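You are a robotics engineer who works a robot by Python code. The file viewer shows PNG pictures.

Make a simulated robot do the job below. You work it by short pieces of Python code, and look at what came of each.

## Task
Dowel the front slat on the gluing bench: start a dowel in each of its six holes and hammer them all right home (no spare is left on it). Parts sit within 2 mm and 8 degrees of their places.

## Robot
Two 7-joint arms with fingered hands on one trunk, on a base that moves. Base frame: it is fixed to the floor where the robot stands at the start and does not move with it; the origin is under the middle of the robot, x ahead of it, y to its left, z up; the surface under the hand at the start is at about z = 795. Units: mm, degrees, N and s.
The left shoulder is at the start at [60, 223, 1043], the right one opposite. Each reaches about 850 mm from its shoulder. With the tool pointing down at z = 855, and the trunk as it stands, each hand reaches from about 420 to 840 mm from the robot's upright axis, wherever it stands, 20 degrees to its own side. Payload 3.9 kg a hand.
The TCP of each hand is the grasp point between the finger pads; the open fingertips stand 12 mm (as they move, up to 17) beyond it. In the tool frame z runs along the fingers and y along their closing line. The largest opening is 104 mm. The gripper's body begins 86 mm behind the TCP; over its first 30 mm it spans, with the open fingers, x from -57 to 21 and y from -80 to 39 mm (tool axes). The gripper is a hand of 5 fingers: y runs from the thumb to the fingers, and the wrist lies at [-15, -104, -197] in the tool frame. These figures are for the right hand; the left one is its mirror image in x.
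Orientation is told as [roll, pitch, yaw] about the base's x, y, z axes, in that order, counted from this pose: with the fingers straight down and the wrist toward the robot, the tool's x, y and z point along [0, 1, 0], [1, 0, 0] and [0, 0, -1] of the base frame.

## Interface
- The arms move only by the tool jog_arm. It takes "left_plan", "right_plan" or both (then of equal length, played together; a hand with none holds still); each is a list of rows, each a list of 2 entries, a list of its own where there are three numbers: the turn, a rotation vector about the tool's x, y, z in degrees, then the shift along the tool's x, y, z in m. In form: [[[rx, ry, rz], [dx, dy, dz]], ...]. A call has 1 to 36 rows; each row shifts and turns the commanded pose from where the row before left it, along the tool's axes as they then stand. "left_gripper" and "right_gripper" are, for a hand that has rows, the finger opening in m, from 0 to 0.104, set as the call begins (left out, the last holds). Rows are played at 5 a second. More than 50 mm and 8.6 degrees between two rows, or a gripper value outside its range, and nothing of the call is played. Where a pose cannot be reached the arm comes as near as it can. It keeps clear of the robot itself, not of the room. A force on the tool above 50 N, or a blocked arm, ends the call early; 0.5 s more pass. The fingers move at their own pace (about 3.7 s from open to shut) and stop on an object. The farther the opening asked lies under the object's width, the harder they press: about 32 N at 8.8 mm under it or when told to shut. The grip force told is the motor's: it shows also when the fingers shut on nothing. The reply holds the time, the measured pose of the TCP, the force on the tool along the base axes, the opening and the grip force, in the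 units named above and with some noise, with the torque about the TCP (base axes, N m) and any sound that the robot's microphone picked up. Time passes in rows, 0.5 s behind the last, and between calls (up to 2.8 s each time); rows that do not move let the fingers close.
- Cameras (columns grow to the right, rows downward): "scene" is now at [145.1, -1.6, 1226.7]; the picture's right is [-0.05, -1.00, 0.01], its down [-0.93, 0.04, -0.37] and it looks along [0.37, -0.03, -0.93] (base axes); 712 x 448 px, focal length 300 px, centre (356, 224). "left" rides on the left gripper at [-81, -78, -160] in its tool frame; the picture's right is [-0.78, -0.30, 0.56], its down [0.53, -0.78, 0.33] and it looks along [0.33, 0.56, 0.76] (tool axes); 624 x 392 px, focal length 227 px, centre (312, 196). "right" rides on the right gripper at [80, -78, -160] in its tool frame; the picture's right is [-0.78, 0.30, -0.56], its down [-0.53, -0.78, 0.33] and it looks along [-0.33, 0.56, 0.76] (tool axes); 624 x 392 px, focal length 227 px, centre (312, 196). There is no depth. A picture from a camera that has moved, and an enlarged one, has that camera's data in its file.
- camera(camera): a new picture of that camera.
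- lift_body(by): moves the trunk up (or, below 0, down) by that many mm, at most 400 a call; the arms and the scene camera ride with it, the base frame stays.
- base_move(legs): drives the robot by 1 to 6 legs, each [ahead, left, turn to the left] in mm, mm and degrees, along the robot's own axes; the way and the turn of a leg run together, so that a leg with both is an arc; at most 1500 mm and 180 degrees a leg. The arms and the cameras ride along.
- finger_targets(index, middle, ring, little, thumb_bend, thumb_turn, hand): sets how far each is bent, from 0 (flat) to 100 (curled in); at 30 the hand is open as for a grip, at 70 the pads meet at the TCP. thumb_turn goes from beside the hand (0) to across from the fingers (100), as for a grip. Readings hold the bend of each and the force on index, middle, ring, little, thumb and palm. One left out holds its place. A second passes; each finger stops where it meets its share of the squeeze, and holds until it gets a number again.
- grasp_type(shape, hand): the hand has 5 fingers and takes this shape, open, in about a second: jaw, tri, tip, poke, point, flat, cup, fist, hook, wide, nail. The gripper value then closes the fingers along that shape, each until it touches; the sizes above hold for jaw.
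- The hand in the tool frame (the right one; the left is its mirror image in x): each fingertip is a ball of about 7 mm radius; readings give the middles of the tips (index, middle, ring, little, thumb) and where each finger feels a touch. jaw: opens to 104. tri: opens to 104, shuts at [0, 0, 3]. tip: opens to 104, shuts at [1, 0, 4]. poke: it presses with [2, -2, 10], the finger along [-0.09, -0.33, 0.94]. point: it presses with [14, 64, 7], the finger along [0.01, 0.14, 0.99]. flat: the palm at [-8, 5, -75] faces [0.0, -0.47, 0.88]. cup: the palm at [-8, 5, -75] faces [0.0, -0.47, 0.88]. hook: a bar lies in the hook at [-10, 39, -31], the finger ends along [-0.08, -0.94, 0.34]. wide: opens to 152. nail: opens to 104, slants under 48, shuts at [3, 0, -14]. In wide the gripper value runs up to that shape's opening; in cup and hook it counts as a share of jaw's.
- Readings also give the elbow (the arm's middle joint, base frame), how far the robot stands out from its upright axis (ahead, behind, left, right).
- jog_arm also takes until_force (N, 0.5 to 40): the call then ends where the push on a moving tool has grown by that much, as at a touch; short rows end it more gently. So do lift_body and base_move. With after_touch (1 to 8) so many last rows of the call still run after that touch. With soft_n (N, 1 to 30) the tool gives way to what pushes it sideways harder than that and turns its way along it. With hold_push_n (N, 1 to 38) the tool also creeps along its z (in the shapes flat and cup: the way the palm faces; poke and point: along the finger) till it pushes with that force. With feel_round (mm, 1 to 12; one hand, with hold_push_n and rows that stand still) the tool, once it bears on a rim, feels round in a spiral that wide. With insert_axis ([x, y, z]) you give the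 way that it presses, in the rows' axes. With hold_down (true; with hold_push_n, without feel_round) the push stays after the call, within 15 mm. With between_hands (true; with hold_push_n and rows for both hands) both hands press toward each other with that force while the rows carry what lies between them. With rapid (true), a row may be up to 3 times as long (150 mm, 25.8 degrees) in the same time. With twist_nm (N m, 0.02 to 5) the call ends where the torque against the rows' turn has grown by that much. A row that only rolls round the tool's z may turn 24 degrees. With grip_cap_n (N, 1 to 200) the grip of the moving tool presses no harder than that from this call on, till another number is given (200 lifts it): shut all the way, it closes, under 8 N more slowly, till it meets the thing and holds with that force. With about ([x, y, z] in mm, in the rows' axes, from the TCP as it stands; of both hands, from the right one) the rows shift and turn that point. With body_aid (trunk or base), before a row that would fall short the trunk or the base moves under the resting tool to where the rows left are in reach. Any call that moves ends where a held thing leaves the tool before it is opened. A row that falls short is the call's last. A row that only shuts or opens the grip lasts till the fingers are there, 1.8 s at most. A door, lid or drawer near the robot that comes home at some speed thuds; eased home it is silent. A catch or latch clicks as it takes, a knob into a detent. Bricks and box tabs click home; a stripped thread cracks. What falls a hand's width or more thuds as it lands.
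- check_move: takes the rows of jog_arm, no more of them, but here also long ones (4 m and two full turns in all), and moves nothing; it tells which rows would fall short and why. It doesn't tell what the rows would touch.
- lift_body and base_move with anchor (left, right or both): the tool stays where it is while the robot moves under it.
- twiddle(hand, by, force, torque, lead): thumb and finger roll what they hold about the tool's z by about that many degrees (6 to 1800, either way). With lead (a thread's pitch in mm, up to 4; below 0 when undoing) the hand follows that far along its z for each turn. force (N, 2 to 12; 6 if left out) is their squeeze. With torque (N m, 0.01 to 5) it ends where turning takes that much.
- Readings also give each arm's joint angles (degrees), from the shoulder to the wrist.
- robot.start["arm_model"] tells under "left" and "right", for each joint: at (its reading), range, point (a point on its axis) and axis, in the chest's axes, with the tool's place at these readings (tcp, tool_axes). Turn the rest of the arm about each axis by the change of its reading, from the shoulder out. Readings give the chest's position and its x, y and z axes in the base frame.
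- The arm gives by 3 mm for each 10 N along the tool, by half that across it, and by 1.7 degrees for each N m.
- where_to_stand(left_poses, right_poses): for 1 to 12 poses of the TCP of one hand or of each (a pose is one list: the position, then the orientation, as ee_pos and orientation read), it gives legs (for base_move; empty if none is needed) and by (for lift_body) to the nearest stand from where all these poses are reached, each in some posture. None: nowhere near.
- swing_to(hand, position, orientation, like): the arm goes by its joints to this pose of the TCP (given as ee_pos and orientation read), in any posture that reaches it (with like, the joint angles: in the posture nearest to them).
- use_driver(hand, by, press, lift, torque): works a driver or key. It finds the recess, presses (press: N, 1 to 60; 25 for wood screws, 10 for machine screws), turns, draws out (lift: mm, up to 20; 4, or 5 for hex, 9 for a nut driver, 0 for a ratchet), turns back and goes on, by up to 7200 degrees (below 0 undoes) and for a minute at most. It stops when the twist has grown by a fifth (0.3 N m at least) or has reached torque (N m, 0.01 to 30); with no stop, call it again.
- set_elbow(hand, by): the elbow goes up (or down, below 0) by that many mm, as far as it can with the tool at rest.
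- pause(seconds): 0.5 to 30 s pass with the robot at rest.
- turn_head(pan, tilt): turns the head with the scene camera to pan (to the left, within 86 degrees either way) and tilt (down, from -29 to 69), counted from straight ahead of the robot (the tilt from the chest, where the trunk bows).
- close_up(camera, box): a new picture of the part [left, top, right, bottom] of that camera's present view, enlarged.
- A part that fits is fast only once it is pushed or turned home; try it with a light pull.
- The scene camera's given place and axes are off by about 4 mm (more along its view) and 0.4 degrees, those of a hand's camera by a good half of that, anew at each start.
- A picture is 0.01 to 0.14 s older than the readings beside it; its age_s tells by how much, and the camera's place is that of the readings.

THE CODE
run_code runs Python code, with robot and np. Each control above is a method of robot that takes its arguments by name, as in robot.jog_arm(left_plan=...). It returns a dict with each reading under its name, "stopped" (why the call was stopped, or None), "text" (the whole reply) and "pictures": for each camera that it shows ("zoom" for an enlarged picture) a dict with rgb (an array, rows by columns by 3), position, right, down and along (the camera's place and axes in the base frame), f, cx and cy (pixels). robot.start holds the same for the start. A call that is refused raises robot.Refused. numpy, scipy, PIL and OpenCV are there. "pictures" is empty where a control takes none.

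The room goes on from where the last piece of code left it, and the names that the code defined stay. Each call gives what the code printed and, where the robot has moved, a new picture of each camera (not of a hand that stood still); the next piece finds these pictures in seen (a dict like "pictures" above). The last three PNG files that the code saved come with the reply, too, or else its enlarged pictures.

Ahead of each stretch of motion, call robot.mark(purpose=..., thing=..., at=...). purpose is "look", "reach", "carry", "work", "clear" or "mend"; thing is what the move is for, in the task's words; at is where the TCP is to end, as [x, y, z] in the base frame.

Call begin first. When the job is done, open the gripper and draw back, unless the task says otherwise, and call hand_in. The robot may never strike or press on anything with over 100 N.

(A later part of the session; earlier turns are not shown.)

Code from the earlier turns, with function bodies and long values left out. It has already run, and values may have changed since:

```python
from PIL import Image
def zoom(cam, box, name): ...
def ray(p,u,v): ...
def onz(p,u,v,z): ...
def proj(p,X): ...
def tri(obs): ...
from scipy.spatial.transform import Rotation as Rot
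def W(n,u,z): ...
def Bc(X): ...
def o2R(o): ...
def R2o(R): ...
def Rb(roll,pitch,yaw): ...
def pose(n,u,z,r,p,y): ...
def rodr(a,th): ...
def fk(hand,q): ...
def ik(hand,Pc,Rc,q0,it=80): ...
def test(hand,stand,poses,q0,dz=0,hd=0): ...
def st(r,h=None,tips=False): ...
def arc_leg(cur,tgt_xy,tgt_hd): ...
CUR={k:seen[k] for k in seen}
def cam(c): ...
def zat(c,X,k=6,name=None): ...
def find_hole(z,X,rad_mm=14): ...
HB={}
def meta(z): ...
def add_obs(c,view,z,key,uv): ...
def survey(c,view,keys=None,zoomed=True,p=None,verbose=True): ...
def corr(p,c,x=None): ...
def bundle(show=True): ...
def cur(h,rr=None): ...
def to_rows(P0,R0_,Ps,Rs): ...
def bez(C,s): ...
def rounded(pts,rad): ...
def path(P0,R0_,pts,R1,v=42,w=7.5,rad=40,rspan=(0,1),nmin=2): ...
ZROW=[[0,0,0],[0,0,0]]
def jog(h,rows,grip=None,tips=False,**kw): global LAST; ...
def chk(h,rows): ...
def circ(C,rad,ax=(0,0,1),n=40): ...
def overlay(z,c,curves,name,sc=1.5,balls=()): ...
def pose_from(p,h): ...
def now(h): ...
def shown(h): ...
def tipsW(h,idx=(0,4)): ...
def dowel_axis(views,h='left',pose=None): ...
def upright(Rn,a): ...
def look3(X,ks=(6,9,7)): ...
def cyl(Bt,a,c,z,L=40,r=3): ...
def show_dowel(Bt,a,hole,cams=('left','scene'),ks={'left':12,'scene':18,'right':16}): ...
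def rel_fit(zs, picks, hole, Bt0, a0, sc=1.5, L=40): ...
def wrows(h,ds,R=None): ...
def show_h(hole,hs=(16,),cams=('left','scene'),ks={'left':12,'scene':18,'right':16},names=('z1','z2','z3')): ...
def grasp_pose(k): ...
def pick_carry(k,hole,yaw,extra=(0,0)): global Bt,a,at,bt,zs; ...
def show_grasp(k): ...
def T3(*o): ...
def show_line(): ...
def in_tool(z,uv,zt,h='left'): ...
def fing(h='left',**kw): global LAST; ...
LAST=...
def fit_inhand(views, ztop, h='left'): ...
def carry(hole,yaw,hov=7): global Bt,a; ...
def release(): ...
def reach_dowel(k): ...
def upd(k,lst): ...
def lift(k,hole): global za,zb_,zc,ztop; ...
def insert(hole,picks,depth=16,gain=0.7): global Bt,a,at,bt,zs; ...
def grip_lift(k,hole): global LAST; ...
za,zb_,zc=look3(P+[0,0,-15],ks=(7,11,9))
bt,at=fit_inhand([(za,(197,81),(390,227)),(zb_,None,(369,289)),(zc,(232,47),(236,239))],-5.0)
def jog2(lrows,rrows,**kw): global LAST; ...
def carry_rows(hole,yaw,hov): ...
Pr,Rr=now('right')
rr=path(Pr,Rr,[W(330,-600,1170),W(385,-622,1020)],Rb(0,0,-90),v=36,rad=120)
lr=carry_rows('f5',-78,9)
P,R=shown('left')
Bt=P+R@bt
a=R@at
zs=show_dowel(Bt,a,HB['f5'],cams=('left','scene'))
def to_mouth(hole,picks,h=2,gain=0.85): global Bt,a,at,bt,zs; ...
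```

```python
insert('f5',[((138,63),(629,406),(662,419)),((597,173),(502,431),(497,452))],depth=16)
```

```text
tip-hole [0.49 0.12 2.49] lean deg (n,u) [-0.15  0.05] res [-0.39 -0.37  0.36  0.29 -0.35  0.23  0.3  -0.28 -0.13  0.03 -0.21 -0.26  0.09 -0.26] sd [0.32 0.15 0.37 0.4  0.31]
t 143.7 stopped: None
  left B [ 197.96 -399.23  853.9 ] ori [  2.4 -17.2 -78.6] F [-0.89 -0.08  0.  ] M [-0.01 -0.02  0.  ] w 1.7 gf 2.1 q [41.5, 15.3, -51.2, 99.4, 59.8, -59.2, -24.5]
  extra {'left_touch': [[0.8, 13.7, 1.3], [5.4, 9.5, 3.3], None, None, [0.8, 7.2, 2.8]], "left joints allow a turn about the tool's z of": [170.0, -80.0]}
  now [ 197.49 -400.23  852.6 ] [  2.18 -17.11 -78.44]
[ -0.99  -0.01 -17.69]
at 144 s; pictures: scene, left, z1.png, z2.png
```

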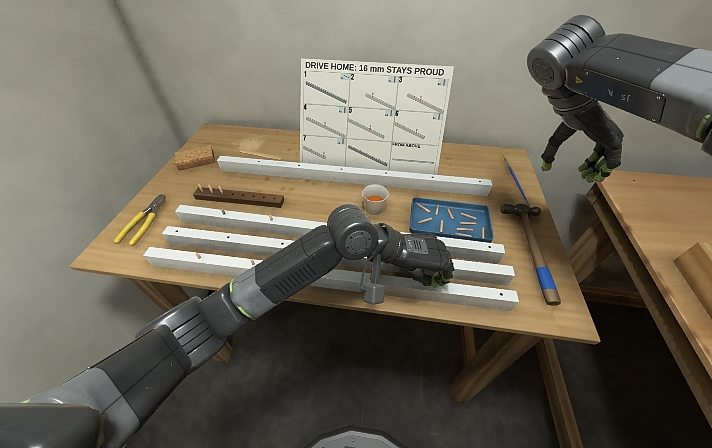

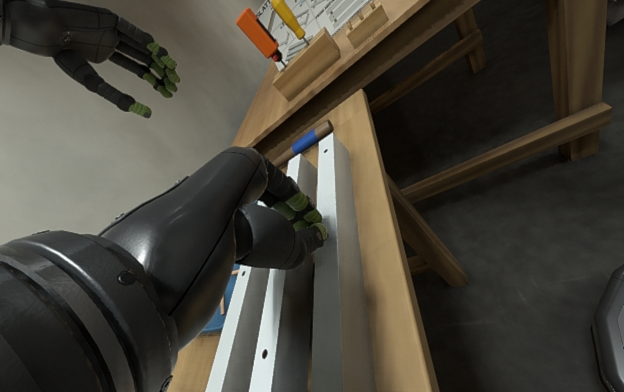

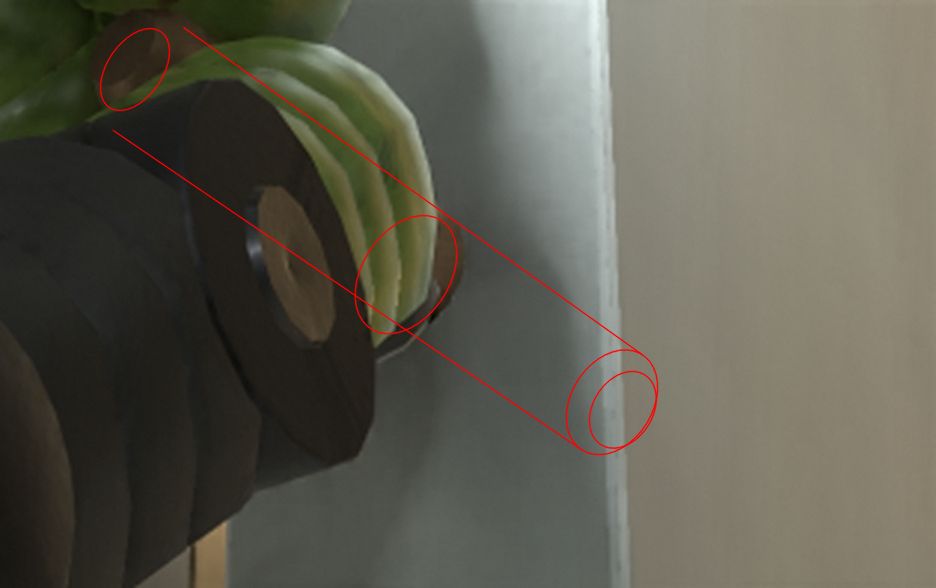

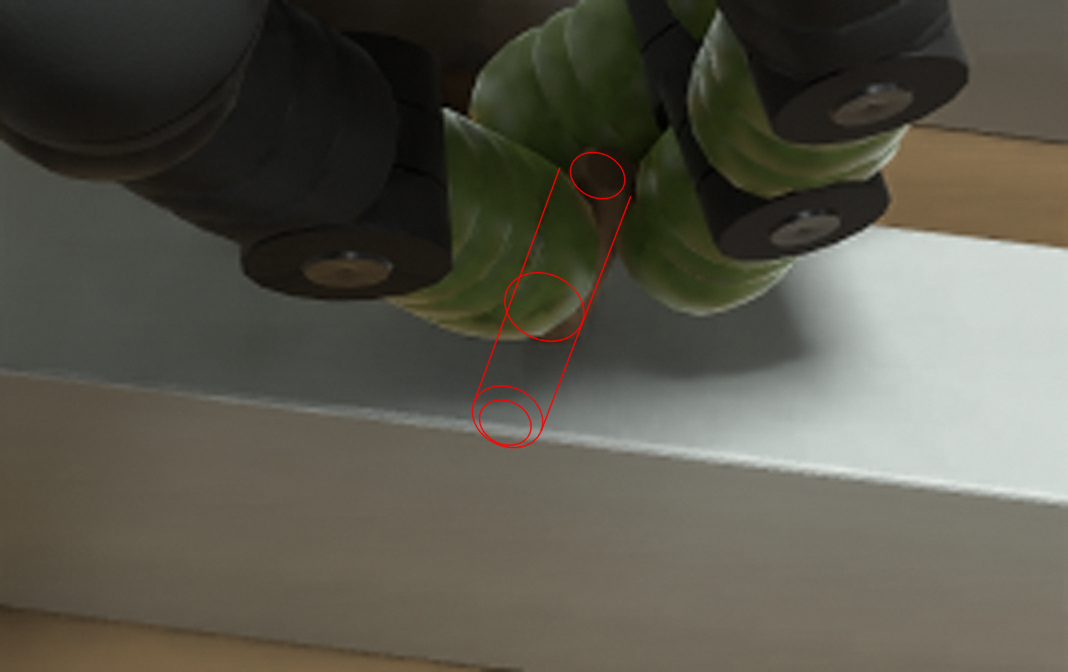

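```python
P,R=now('left');robot.mark(purpose='clear',thing='started dowel',at=(P+[0,0,25]).tolist())
fing(thumb_bend=68)
assert LAST['left_fingertips'][4][1]<-5
jog('left',wrows('left',[R@[0,1.5,0]+[0,0,3],R@[0,.5,0]+[0,0,8],np.array([0,0,14.])],R))
fing(thumb_bend=65)
RG=Rb(0,0,2);GA=np.array([1.6,5.0,-6.5]);GO=GA.copy()
def reach2(k):
    Pg=HB[k]-RG@GA;P,R=now('left')
    robot.mark(purpose='reach',thing='dowel in the rack',at=Pg.tolist())
    Pa=Pg+RG@[0,5,0]
    rows=path(P,R,[np.r_[P[:2],905],np.r_[Pa[:2],905],Pa+[0,0,20]],RG,v=40,rad=[(20,60),(60,30)],rspan=(0.05,.85))
    rows+=[[[0,0,0],[0,y/1000,z/1000]] for y,z in ((0,7),(0,6),(-1,4.5),(-2.5,2.5),(-1.5,0))]
    c=robot.check_move(left_plan=rows)['text'];assert c.startswith('every row'),c
    jog('left',rows,tips=True);P,R=shown('left');print('dowel in tool',R.T@(HB[k]-P))
    return show_line()
zs=reach2('d3')
```

```text
t 144.8 stopped: None
  left B [ 198.09 -399.17  854.1 ] ori [  2.5 -17.2 -78.6] F [-0.43  0.28 -0.1 ] M [ 0.02  0.   -0.02] w 11.8 gf 0.1 q [41.5, 15.3, -51.2, 99.4, 59.8, -59.2, -24.5]
   tips [[-2.2, 16.9, 5.7], [10.8, 6.9, 4.2], [25.4, -7.2, -55.0], [36.7, -7.8, -62.1], [-0.4, -8.8, 3.2]] ff [0.0, 0.0, 0.0, 0.0, 0.0, 0.0] bend [60.0, 70.0, 95.0, 96.0, 68.0, 100.0]
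  extra {'left_mean force': [0.19, -0.14, -0.02], 'right_mean force': [-0.32, -0.02, -0.1]}
t 145.9 stopped: None
  left B [ 199.1  -401.51  878.1 ] ori [  2.5 -17.2 -78.6] F [-0.    0.54  0.2 ] M [ 0.    0.   -0.01] w 12.4 gf 0.0 q [43.9, 14.7, -50.5, 100.9, 60.1, -61.9, -21.7]
  extra {"left joints allow a turn about the tool's z of": [170.0, -80.0]}
t 146.8 stopped: None
  left B [ 199.15 -401.1   878.4 ] ori [  2.5 -17.2 -78.6] F [-0.92 -0.71 -0.3 ] M [-0.01 -0.02 -0.07] w 16.5 gf 0.0 q [43.9, 14.7, -50.5, 100.9, 60.1, -61.9, -21.7]
   tips [[-2.2, 16.9, 5.7], [10.8, 6.9, 4.2], [25.4, -7.2, -55.0], [36.7, -7.8, -62.1], [0.0, -13.6, 2.9]] ff [0.0, 0.0, 0.0, 0.0, 0.0, 0.1] bend [60.0, 70.0, 95.0, 96.0, 65.0, 100.0]
  extra {'left_mean force': [0.4, -0.14, -0.17], 'right_mean force': [-0.01, -0.01, 0.1]}
t 152.8 stopped: None
  left B [417.99 166.17 836.9 ] ori [ 0.2 -0.1  2. ] F [ 0.3  -0.33  0.2 ] M [-0.03 -0.01  0.  ] w 16.5 gf 0.1 q [57.2, 37.7, -27.5, 46.7, 49.1, -58.3, -8.9]
   tips [[-2.2, 16.9, 5.7], [10.8, 6.9, 4.2], [25.4, -7.2, -55.0], [36.7, -7.8, -62.1], [0.0, -13.6, 2.9]] ff [0.1, 0.0, 0.0, 0.0, 0.0, 0.0] bend [60.0, 70.0, 95.0, 96.0, 65.0, 100.0]
  extra {"left joints allow a turn about the tool's z of": [20.0, -80.0]}
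  now [419.16 164.46 835.98] [ 0.08 -0.08  1.86]
dowel in tool [ 0.05  4.76 -5.82]
at 153 s; pictures: scene, left, z1.png, z2.png, z3.png
```

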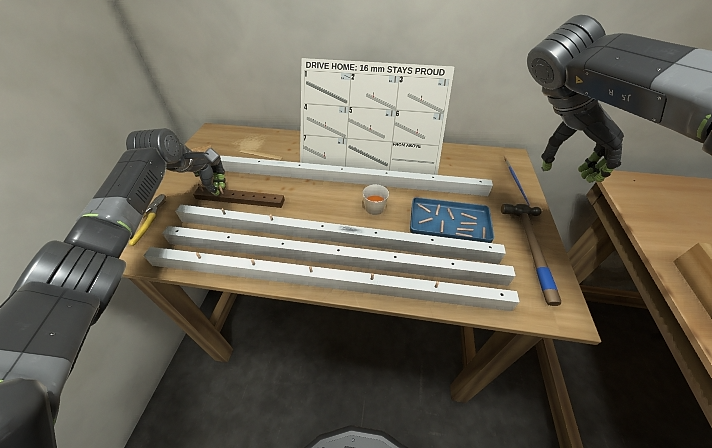

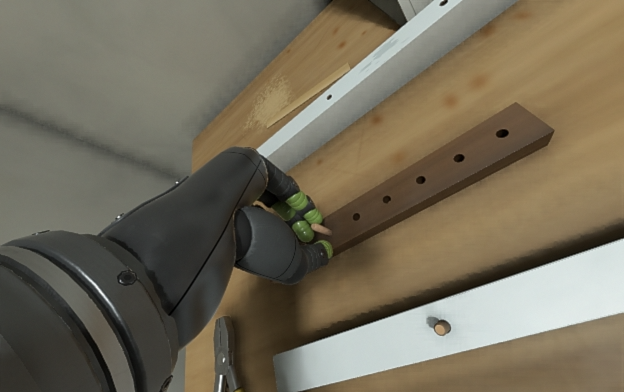

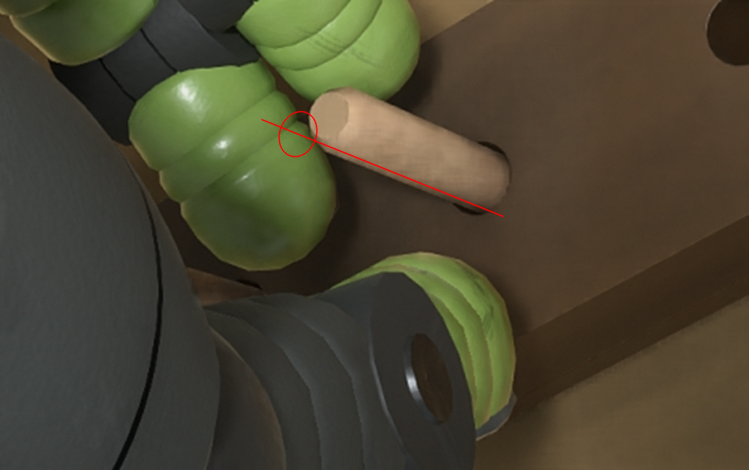

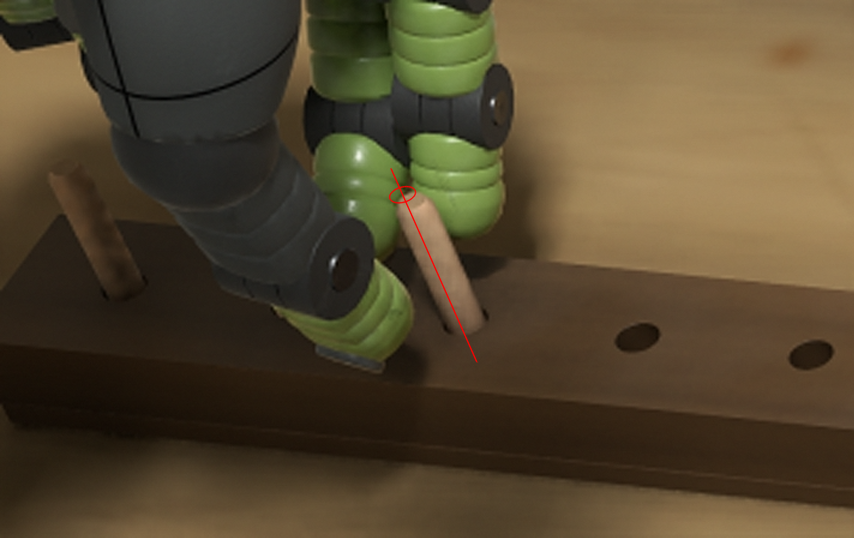

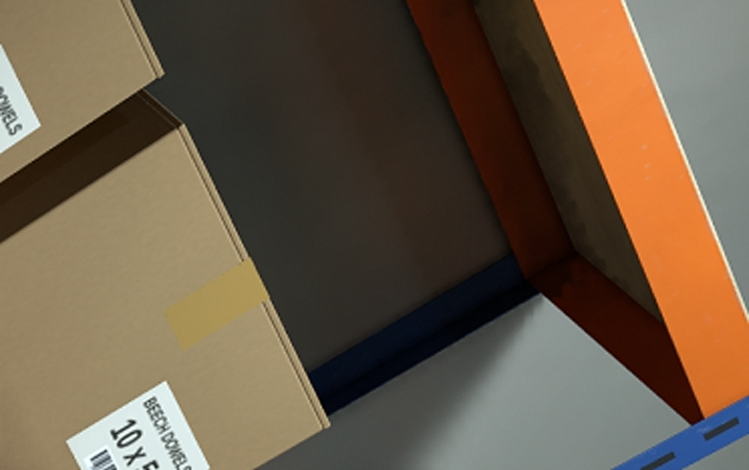

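```python
t=in_tool(zs[0],np.array([329,117])/1.2,-5.8);print(t)
GA=np.array([1.6,7.0,-6.5]);GO=GA.copy()
jog('left',[[[0,0,0],((t-GA)*.9/1000).tolist()]])
fing(thumb_bend=74.2)
ff=LAST['left_finger forces']
if not(ff[4]>0.8 and ff[0]+ff[1]>1.2):
    LAST=robot.pause(seconds=0.8);st(LAST,'left',True)
ff=LAST['left_finger forces']
if ff[4]>0.8 and ff[0]+ff[1]>1.2: lift('d3','f6')
else: zs=show_line()
```

```text
[-1.47  5.18 -5.8 ]
t 153.5 stopped: None
  left B [417.38 161.9  835.4 ] ori [ 0.2 -0.2  1.9] F [ 0.5   0.45 -0.5 ] M [-0.01 -0.03  0.01] w 16.5 gf 0.2 q [56.6, 37.8, -27.5, 47.9, 48.8, -58.4, -8.0]
  extra {"left joints allow a turn about the tool's z of": [20.0, -80.0]}
t 154.4 stopped: None
  left B [416.99 161.73 835.  ] ori [ 0.2 -0.1  1.9] F [ 0.47 -0.72  0.5 ] M [-0.01  0.   -0.02] w 5.1 gf 0.2 q [56.4, 37.9, -27.5, 48.1, 48.8, -58.4, -7.9]
   tips [[-2.2, 16.9, 5.7], [10.8, 6.9, 4.2], [25.4, -7.2, -55.0], [36.7, -7.8, -62.1], [-0.9, -2.2, 0.5]] ff [0.2, 0.0, 0.0, 0.0, 0.1, 0.0] bend [60.0, 70.0, 95.0, 96.0, 73.0, 100.0]
  extra {'left_mean force': [0.26, -0.07, 0.23], 'right_mean force': [-0.17, 0.02, -0.17]}
t 155.2 stopped: None
  left B [417.08 161.69 835.  ] ori [ 0.2 -0.1  1.9] F [ 0.52 -0.31  1.  ] M [-0.    0.02  0.02] w 4.1 gf 0.8 q [56.4, 37.9, -27.5, 48.1, 48.8, -58.4, -7.9]
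   tips [[-1.4, 18.2, 5.8], [10.8, 6.9, 4.2], [25.4, -7.2, -55.0], [36.7, -7.8, -62.1], [-2.6, -1.0, 1.1]] ff [0.7, 0.0, 0.0, 0.0, 0.4, 0.0] bend [60.0, 70.0, 95.0, 96.0, 73.0, 100.0]
  extra {'left_mean force': [0.28, 0.1, 0.08], 'left_touch': [[0.7, 12.5, 3.8], None, None, None, [0.3, 6.0, 1.2]], 'right_mean force': [-0.08, -0.18, 0.46]}
at 155 s; pictures: scene, left, z1.png, z2.png, z3.png
```

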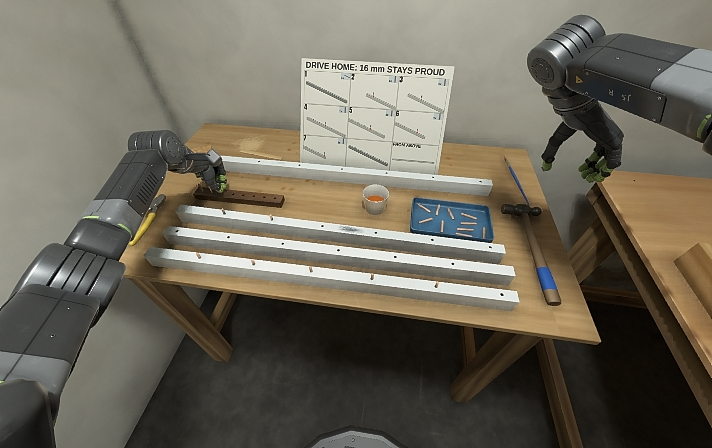

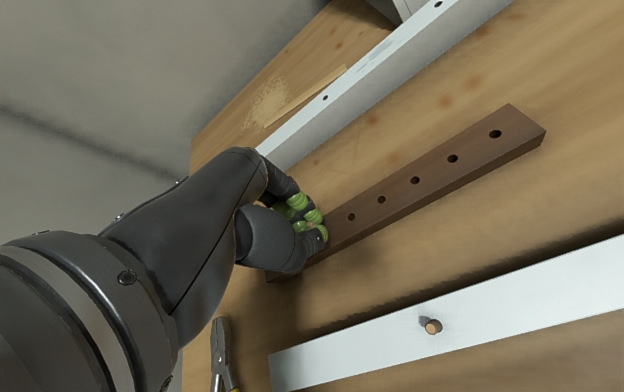

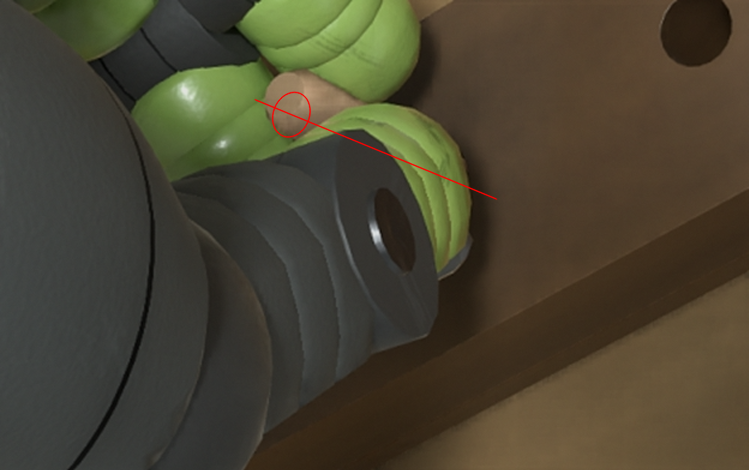

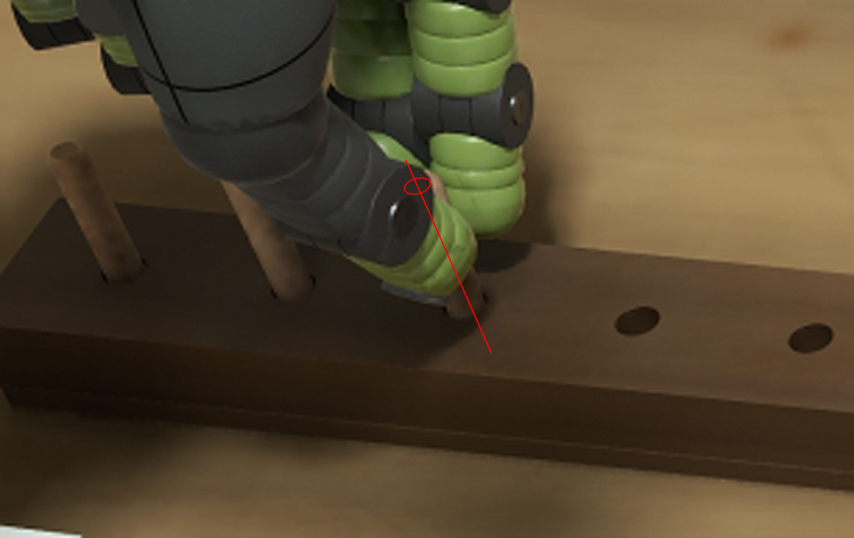

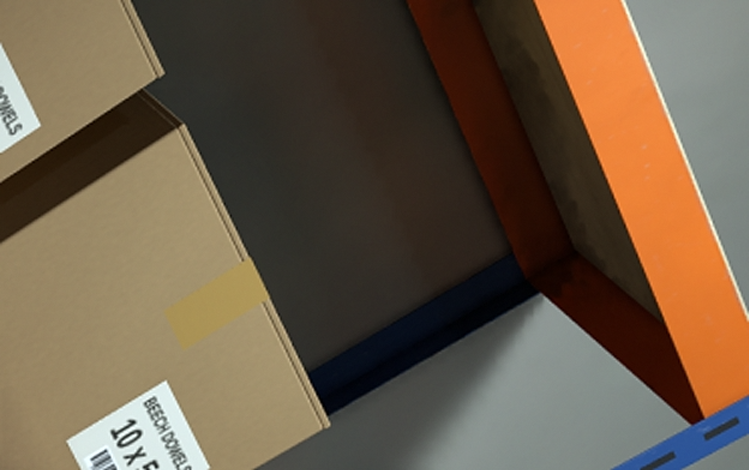

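```python
fing(thumb_bend=75.5)
ff=LAST['left_finger forces']
if ff[4]>0.8 and ff[0]+ff[1]>1.2: lift('d3','f6')
else: zs=show_line()
```

```text
t 156.2 stopped: None
  left B [417.08 161.69 835.  ] ori [ 0.2 -0.1  1.9] F [-0.17 -0.15 -0.5 ] M [ 0.02 -0.03  0.01] w 2.8 gf 2.5 q [56.4, 37.9, -27.5, 48.1, 48.8, -58.4, -7.9]
   tips [[-1.4, 18.2, 5.8], [9.2, 7.3, 4.0], [25.4, -7.2, -55.0], [36.7, -7.8, -62.1], [-2.0, 1.4, -0.9]] ff [1.6, 1.2, 0.0, 0.1, 1.6, 0.0] bend [59.0, 70.0, 95.0, 96.0, 74.0, 100.0]
  extra {'left_mean force': [0.15, 0.02, -0.01], 'left_touch': [[0.1, 15.4, 3.5], [4.7, 9.8, 2.1], None, None, [0.8, 9.1, 0.3]], 'right_mean force': [-0.22, 0.09, 0.14]}
  now [416.51 161.79 835.2 ] [ 0.07 -0.1   1.79]
ztop -6.584032749686157
t 157.8 stopped: None
  left B [418.57 161.1  892.5 ] ori [ 0.2 -0.2  2. ] F [ 0.46  0.89 -0.1 ] M [-0.   -0.01  0.03] w 2.5 gf 2.3 q [60.1, 39.8, -27.2, 52.8, 48.3, -65.6, -5.5]
   tips [[-1.4, 18.2, 5.8], [9.2, 7.3, 4.0], [25.4, -7.2, -55.0], [36.7, -7.8, -62.1], [-2.0, 1.4, -0.9]] ff [1.3, 1.2, 0.0, 0.0, 1.6, 0.0] bend [59.0, 70.0, 95.0, 96.0, 74.0, 100.0]
  extra {'left_touch': [[1.4, 14.6, 2.5], [2.9, 10.1, 1.6], None, None, [0.6, 8.0, 1.9]], "left joints allow a turn about the tool's z of": [30.0, -80.0]}
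  now [417.36 161.66 891.47] [-0.02 -0.11  1.84]
at 158 s; pictures: scene, left, z1.png, z2.png, z3.png
```

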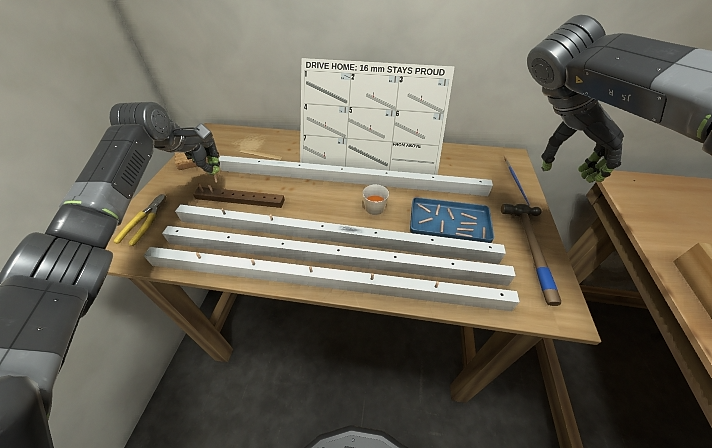

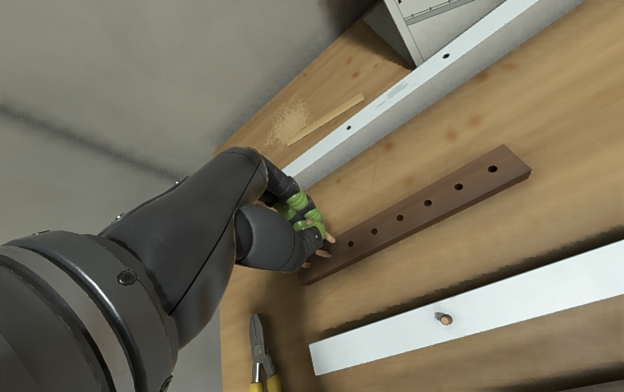

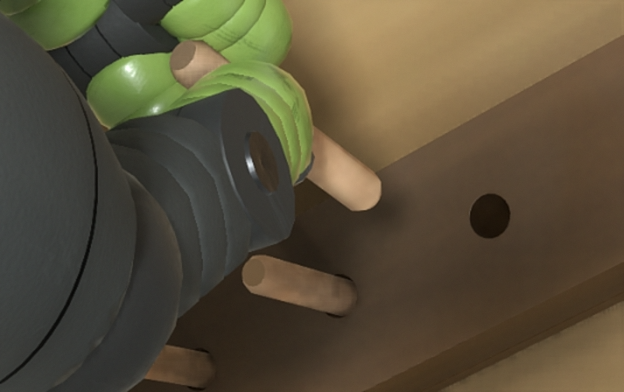

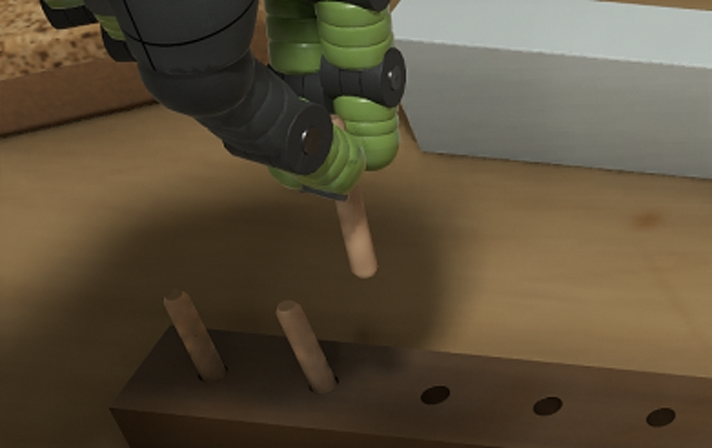

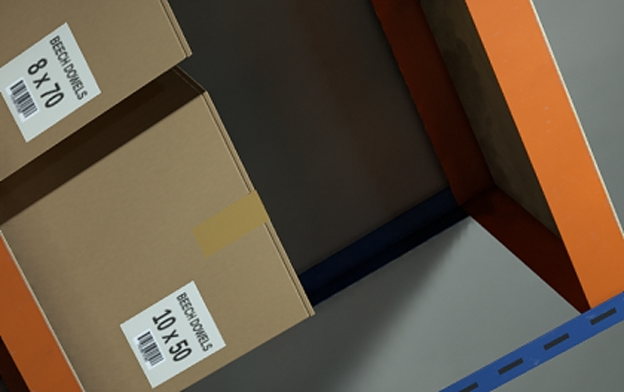

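```python
bt,at=fit_inhand([(za,(182,56),(369,195)),(zb_,None,(366,271))],-7.3)
survey('right','R7',keys=['f6','t6'])
lr=carry_rows('f6',-75,9)
c=robot.check_move(left_plan=lr)['text'];assert c.startswith('every row'),c
jog('left',lr,tips=True)
P,R=shown('left');cam('scene');cam('right')
Bt=P+R@bt;a=R@at;print('tip-hole',Bc(Bt-HB['f6']))
zs=show_dowel(Bt,a,HB['f6'],cams=('left','scene','right'))
```

```text
top [ 1.74 11.75 -7.52] tip [ 1.59  0.45 30.85] lean [ -0.21 -16.19] res [-0.  -0.  -0.3  0.2  0.1 -0.   0.3  0.1 -0.8 -0.4 -0.3 -0.  -1. ]
right R7 {'f6': (206.9, -537.7), 't6': (326.0, -532.2)}
t 164.1 stopped: None
  left B [ 201.48 -529.7   871.8 ] ori [  0.1 -16.4 -74.5] F [ 0.32 -0.56  0.1 ] M [-0.02 -0.01  0.02] w 2.5 gf 2.1 q [55.3, -0.5, -66.5, 83.4, 53.3, -51.2, -6.0]
   tips [[-1.4, 18.2, 5.8], [9.2, 7.3, 4.0], [25.4, -7.2, -55.0], [36.7, -7.8, -62.1], [-1.0, 2.2, -0.2]] ff [1.4, 1.3, 0.0, 0.0, 1.6, 0.1] bend [59.0, 70.0, 95.0, 96.0, 74.0, 100.0]
  extra {'left_touch': [[0.8, 15.7, 2.1], [3.9, 9.6, 2.8], None, None, [0.4, 7.2, 1.1]], "left joints allow a turn about the tool's z of": [80.0, -60.0]}
  now [ 201.07 -530.21  871.42] [ -0.04 -16.32 -74.54]
tip-hole [ 1.93 -2.15  5.67]
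at 164 s; pictures: scene, left, z1.png, z2.png, z3.png
```

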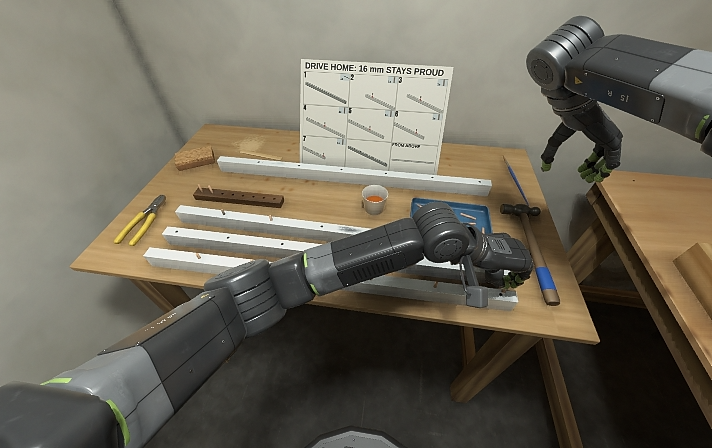

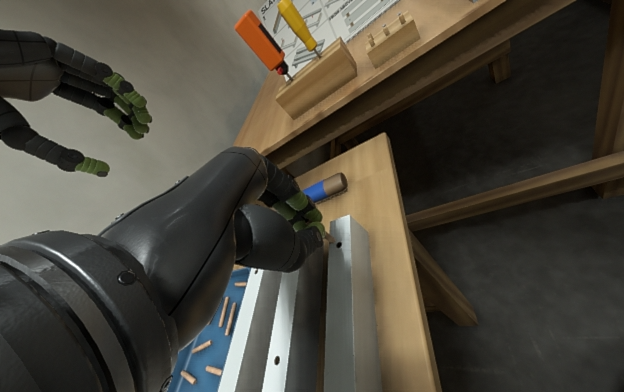

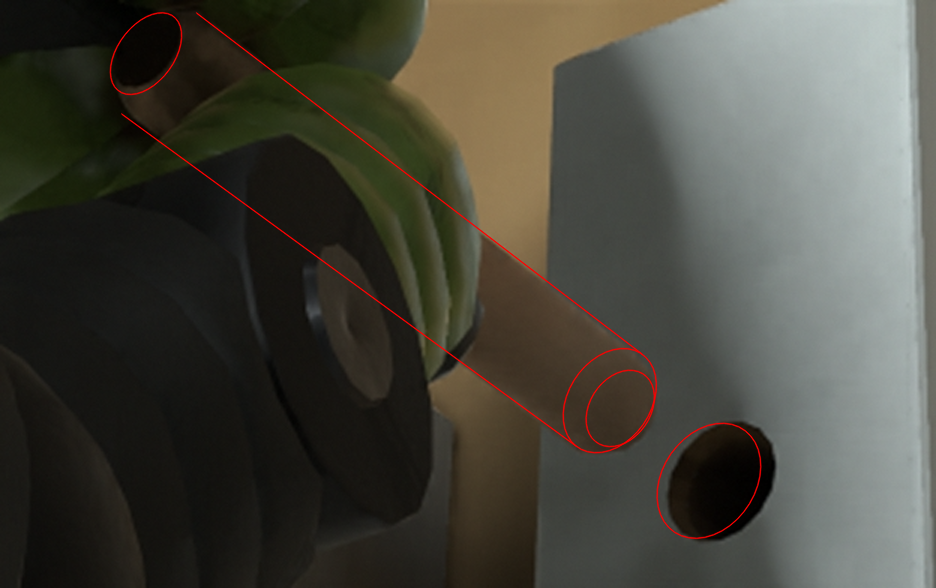

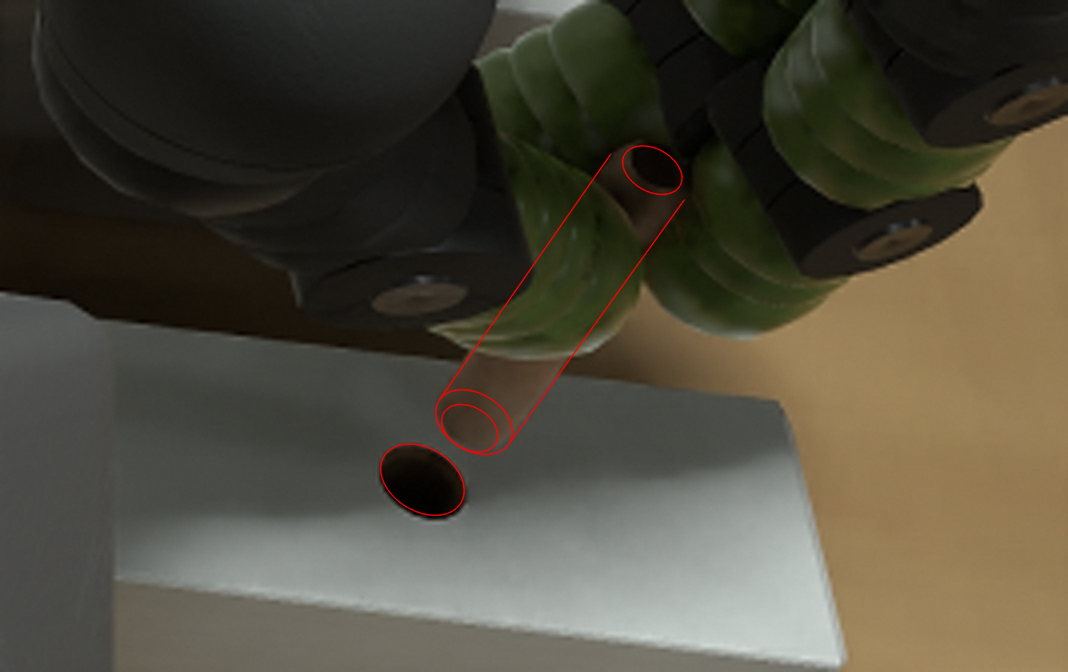

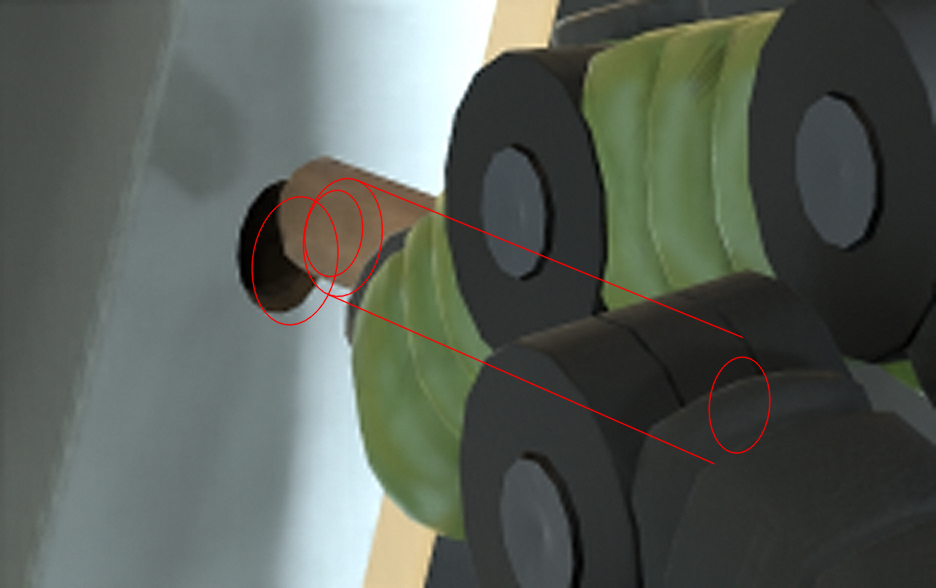

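```python
to_mouth('f6',[((146,52),(619,411),(722,481)),((653,167),(470,428),(423,481)),(None,(308,215),(281,246))],h=2.2)
```

```text
tip-hole [ 2.59 -2.22  5.56] lean deg (n,u) [-0.32  0.31] res [ 1.51  0.16  0.91  0.57 -0.28 -1.9   0.42 -0.6   0.86 -0.33  0.25  0.07 -0.05  0.72  0.04 -0.06] sd [0.14 0.11 0.18 0.42 0.28]
t 164.8 stopped: None
  left B [ 200.56 -527.4   868.1 ] ori [  0.2 -16.4 -74.5] F [-0.5   0.63  1.1 ] M [-0.02 -0.01  0.04] w 2.5 gf 2.5 q [54.8, 0.1, -66.6, 84.1, 53.0, -51.1, -5.9]
  extra {'left_touch': [[1.2, 14.9, 2.5], [4.4, 10.7, 2.2], None, None, [0.8, 8.7, 0.6]], "left joints allow a turn about the tool's z of": [80.0, -60.0]}
  now [ 199.27 -528.43  868.18] [ -0.04 -16.3  -74.43]
[ 0.8  -0.41  2.32]
at 165 s; pictures: scene, left, z1.png, z2.png, z3.png
```

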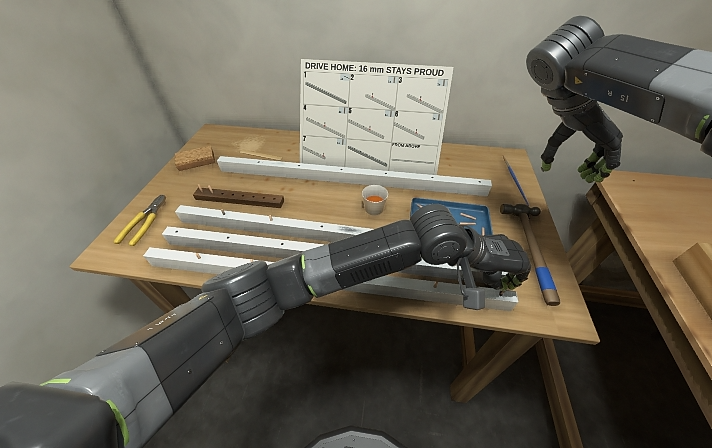

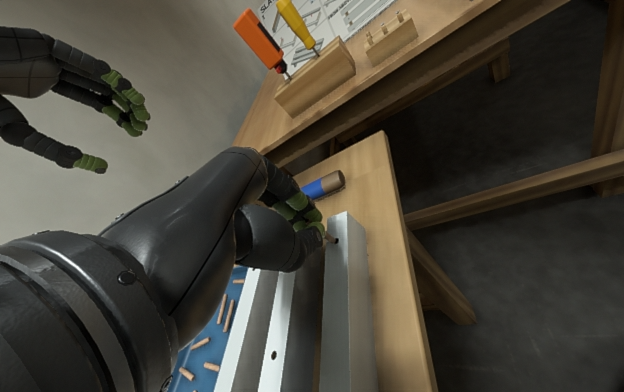

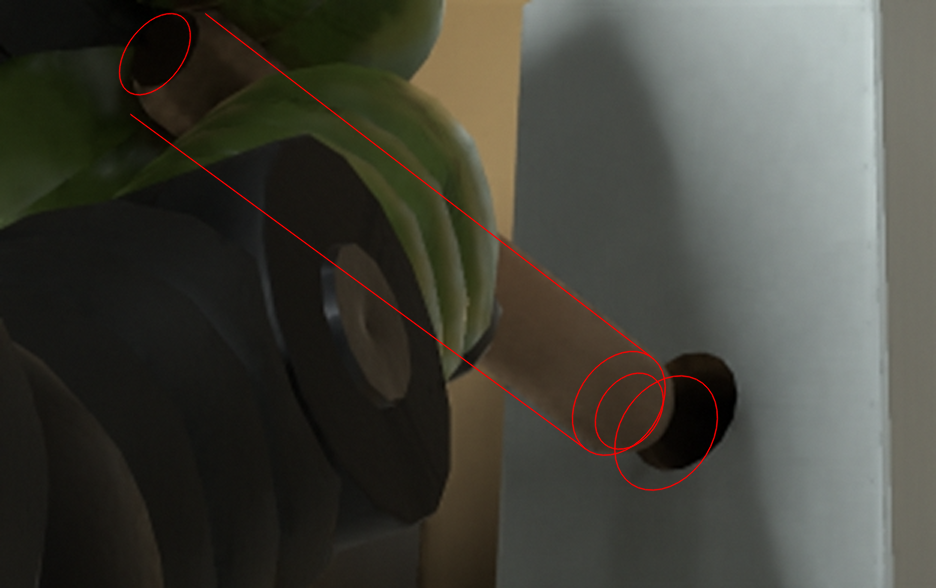

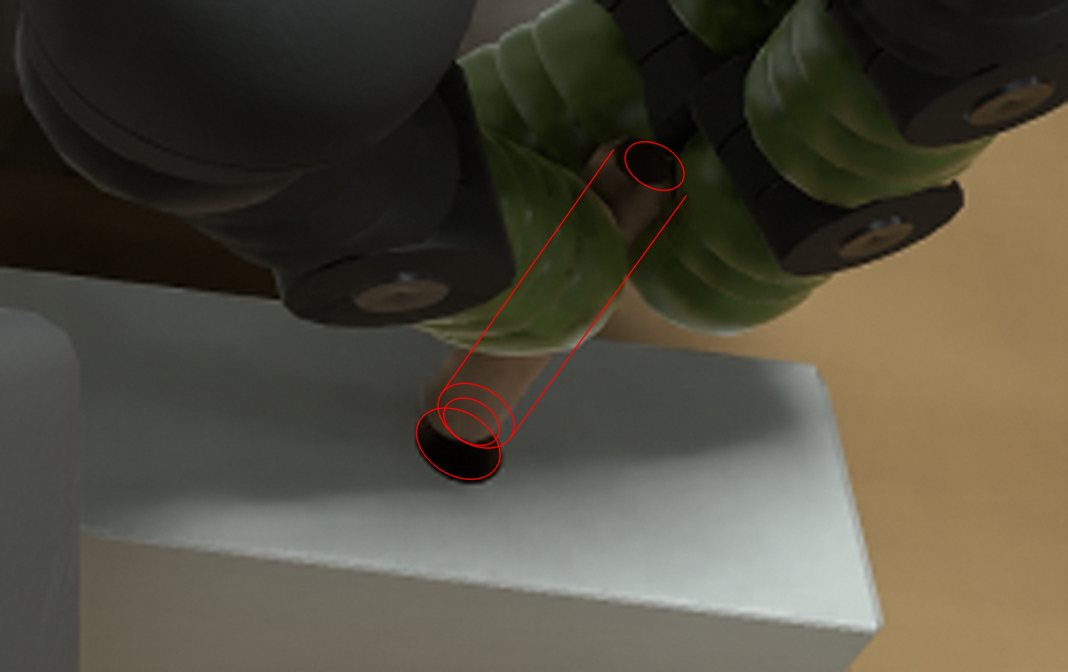

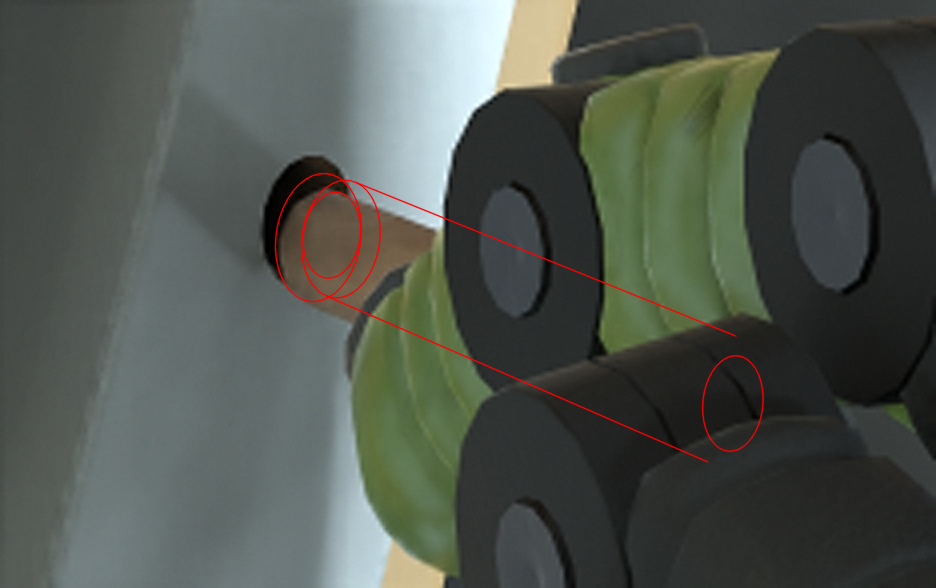

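```python
insert('f6',[((163,53),(638,413),(684,411)),((641,162),(457,420),(459,445)),(None,(307,248),(305,219))],depth=15,gain=0.8)
```

```text
tip-hole [1.02 1.07 2.5 ] lean deg (n,u) [-0.41  0.87] res [ 0.9   0.21  0.19 -0.28 -1.16 -1.12 -0.01 -0.21  1.05 -1.08 -0.13  0.58  0.07 -0.18  1.19  0.09] sd [0.14 0.11 0.18 0.43 0.28]
t 166.8 stopped: None
  left B [ 197.54 -528.26  851.5 ] ori [  0.1 -16.4 -74.6] F [ 0.25 -0.74  0.5 ] M [ 0.01 -0.02  0.01] w 2.5 gf 2.6 q [53.3, 0.1, -67.3, 83.0, 52.4, -49.3, -7.0]
  extra {'left_touch': [[1.2, 15.1, 1.8], [3.5, 9.5, 1.8], None, None, [1.1, 8.4, 0.9]], "left joints allow a turn about the tool's z of": [80.0, -60.0]}
  now [ 198.67 -527.64  851.54] [  0.05 -16.27 -74.52]
[  0.45   1.87 -14.15]
at 167 s; pictures: scene, left, z1.png, z2.png
```

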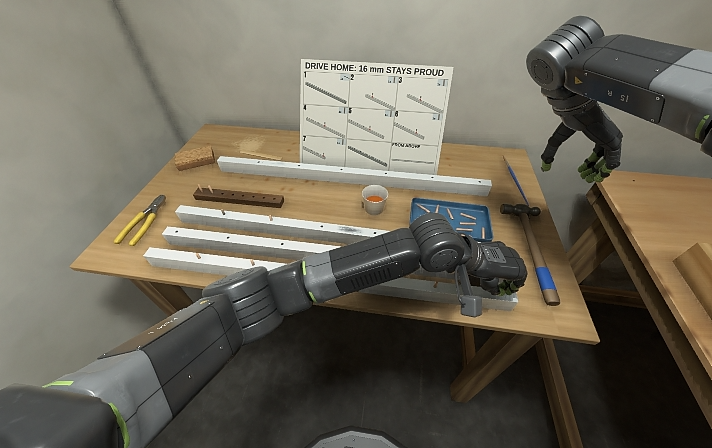

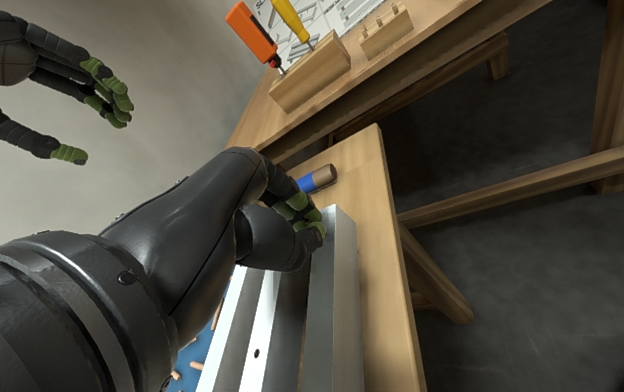

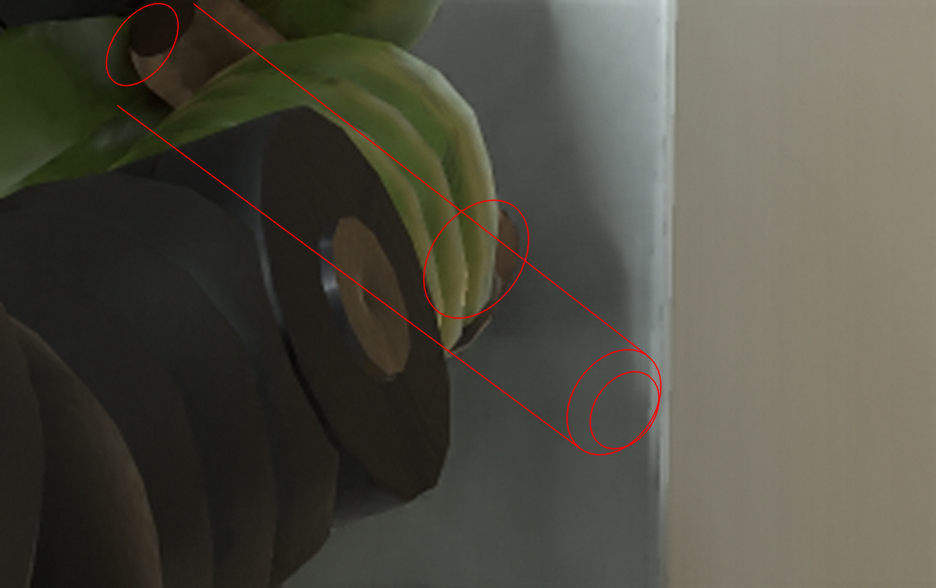

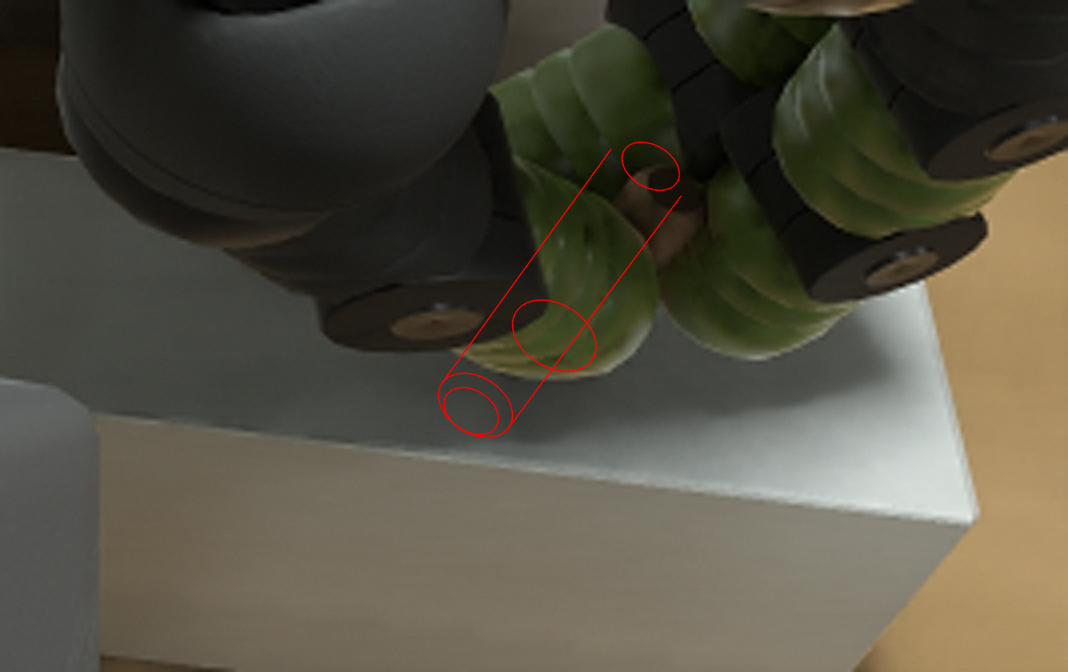

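```python
print('wall',Bc(onz(CUR['scene'],125,446,0)),Bc(onz(CUR['scene'],185,335,0)))
PARK=W(130,20,1020)
P,R=now('left');robot.mark(purpose='clear',thing='started dowels in the front slat',at=PARK.tolist())
fing(thumb_bend=69)
assert LAST['left_fingertips'][4][1]<-4
rows=wrows('left',[R@[-.5,1.5,0]+[0,0,3],R@[0,.5,0]+[0,0,8],np.array([0,0,14.])],R)
rows+=path(P+[0,0,25],R,[P+[0,0,90],W(190,-250,990),PARK],Rb(0,-15,-10),v=42,rad=[(40,60),100])
c=robot.check_move(left_plan=rows)['text'];assert c.startswith('every row'),c
jog('left',rows,tips=True);shown('left')
def sheet(c,keys,k,name,hs=(16,),sc=0.75,cols=3,crop=0.5,ov=True):
    cam(c);ims=[];zz=[]
    for key in keys:
        H=HB[key];z=zat(c,proj(corr(CUR[c],c),H+[0,0,9]),k);zz.append(z)
        im=overlay(z,c,([circ(H,3.5)]+[circ(H+[0,0,h],2.0) for h in hs]) if ov else [],None,sc=sc)
        w=im.shape[1];x0=int(w*(1-crop)/2);ims.append(im[:,x0:x0+int(w*crop)])
    while len(ims)%cols: ims.append(ims[0]*0)
    Image.fromarray(np.vstack([np.hstack(ims[i:i+cols]) for i in range(0,len(ims),cols)])).save(name+'.png');return zz
FK=['f%d'%i for i in range(1,7)]
zz0=sheet('scene',FK,28,'z1',sc=1.0);zz1=sheet('left',FK[1:],20,'z2',sc=1.0)
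```

```text
wall [-127.25  583.66    0.  ] [293.83 582.     0.  ]
t 167.8 stopped: None
  left B [ 197.67 -528.2   851.7 ] ori [  0.1 -16.4 -74.5] F [-0.16 -1.23  0.1 ] M [-0.01  0.   -0.01] w 12.4 gf 0.0 q [53.3, 0.1, -67.3, 83.0, 52.4, -49.3, -6.9]
   tips [[-1.4, 18.2, 5.8], [11.2, 6.7, 4.6], [25.4, -7.2, -55.0], [36.7, -7.8, -62.1], [1.6, -8.5, 3.1]] ff [0.0, 0.0, 0.0, 0.0, 0.0, 0.0] bend [59.0, 70.0, 95.0, 96.0, 69.0, 100.0]
  extra {'left_mean force': [0.01, -0.03, 0.01], 'right_mean force': [-0.31, -0.02, 0.12]}
t 173.0 stopped: None
  left B [ 129.8    17.66 1018.7 ] ori [ -0.1 -15.3 -10.1] F [-0.59  0.13  0.6 ] M [-0.03  0.01 -0.02] w 12.2 gf 0.0 q [31.6, 113.4, -34.8, 143.1, 53.3, -31.3, 60.1]
   tips [[-1.4, 18.2, 5.8], [11.2, 6.7, 4.6], [25.4, -7.2, -55.0], [36.7, -7.8, -62.1], [1.6, -8.5, 3.1]] ff [0.0, 0.0, 0.0, 0.0, 0.0, 0.0] bend [59.0, 70.0, 95.0, 96.0, 69.0, 100.0]
  extra {"left joints allow a turn about the tool's z of": [280.0, 0.0]}
  now [ 131.99   16.42 1019.42] [ -0.27 -15.41 -10.12]
at 173 s; pictures: scene, left, z1.png, z2.png
```

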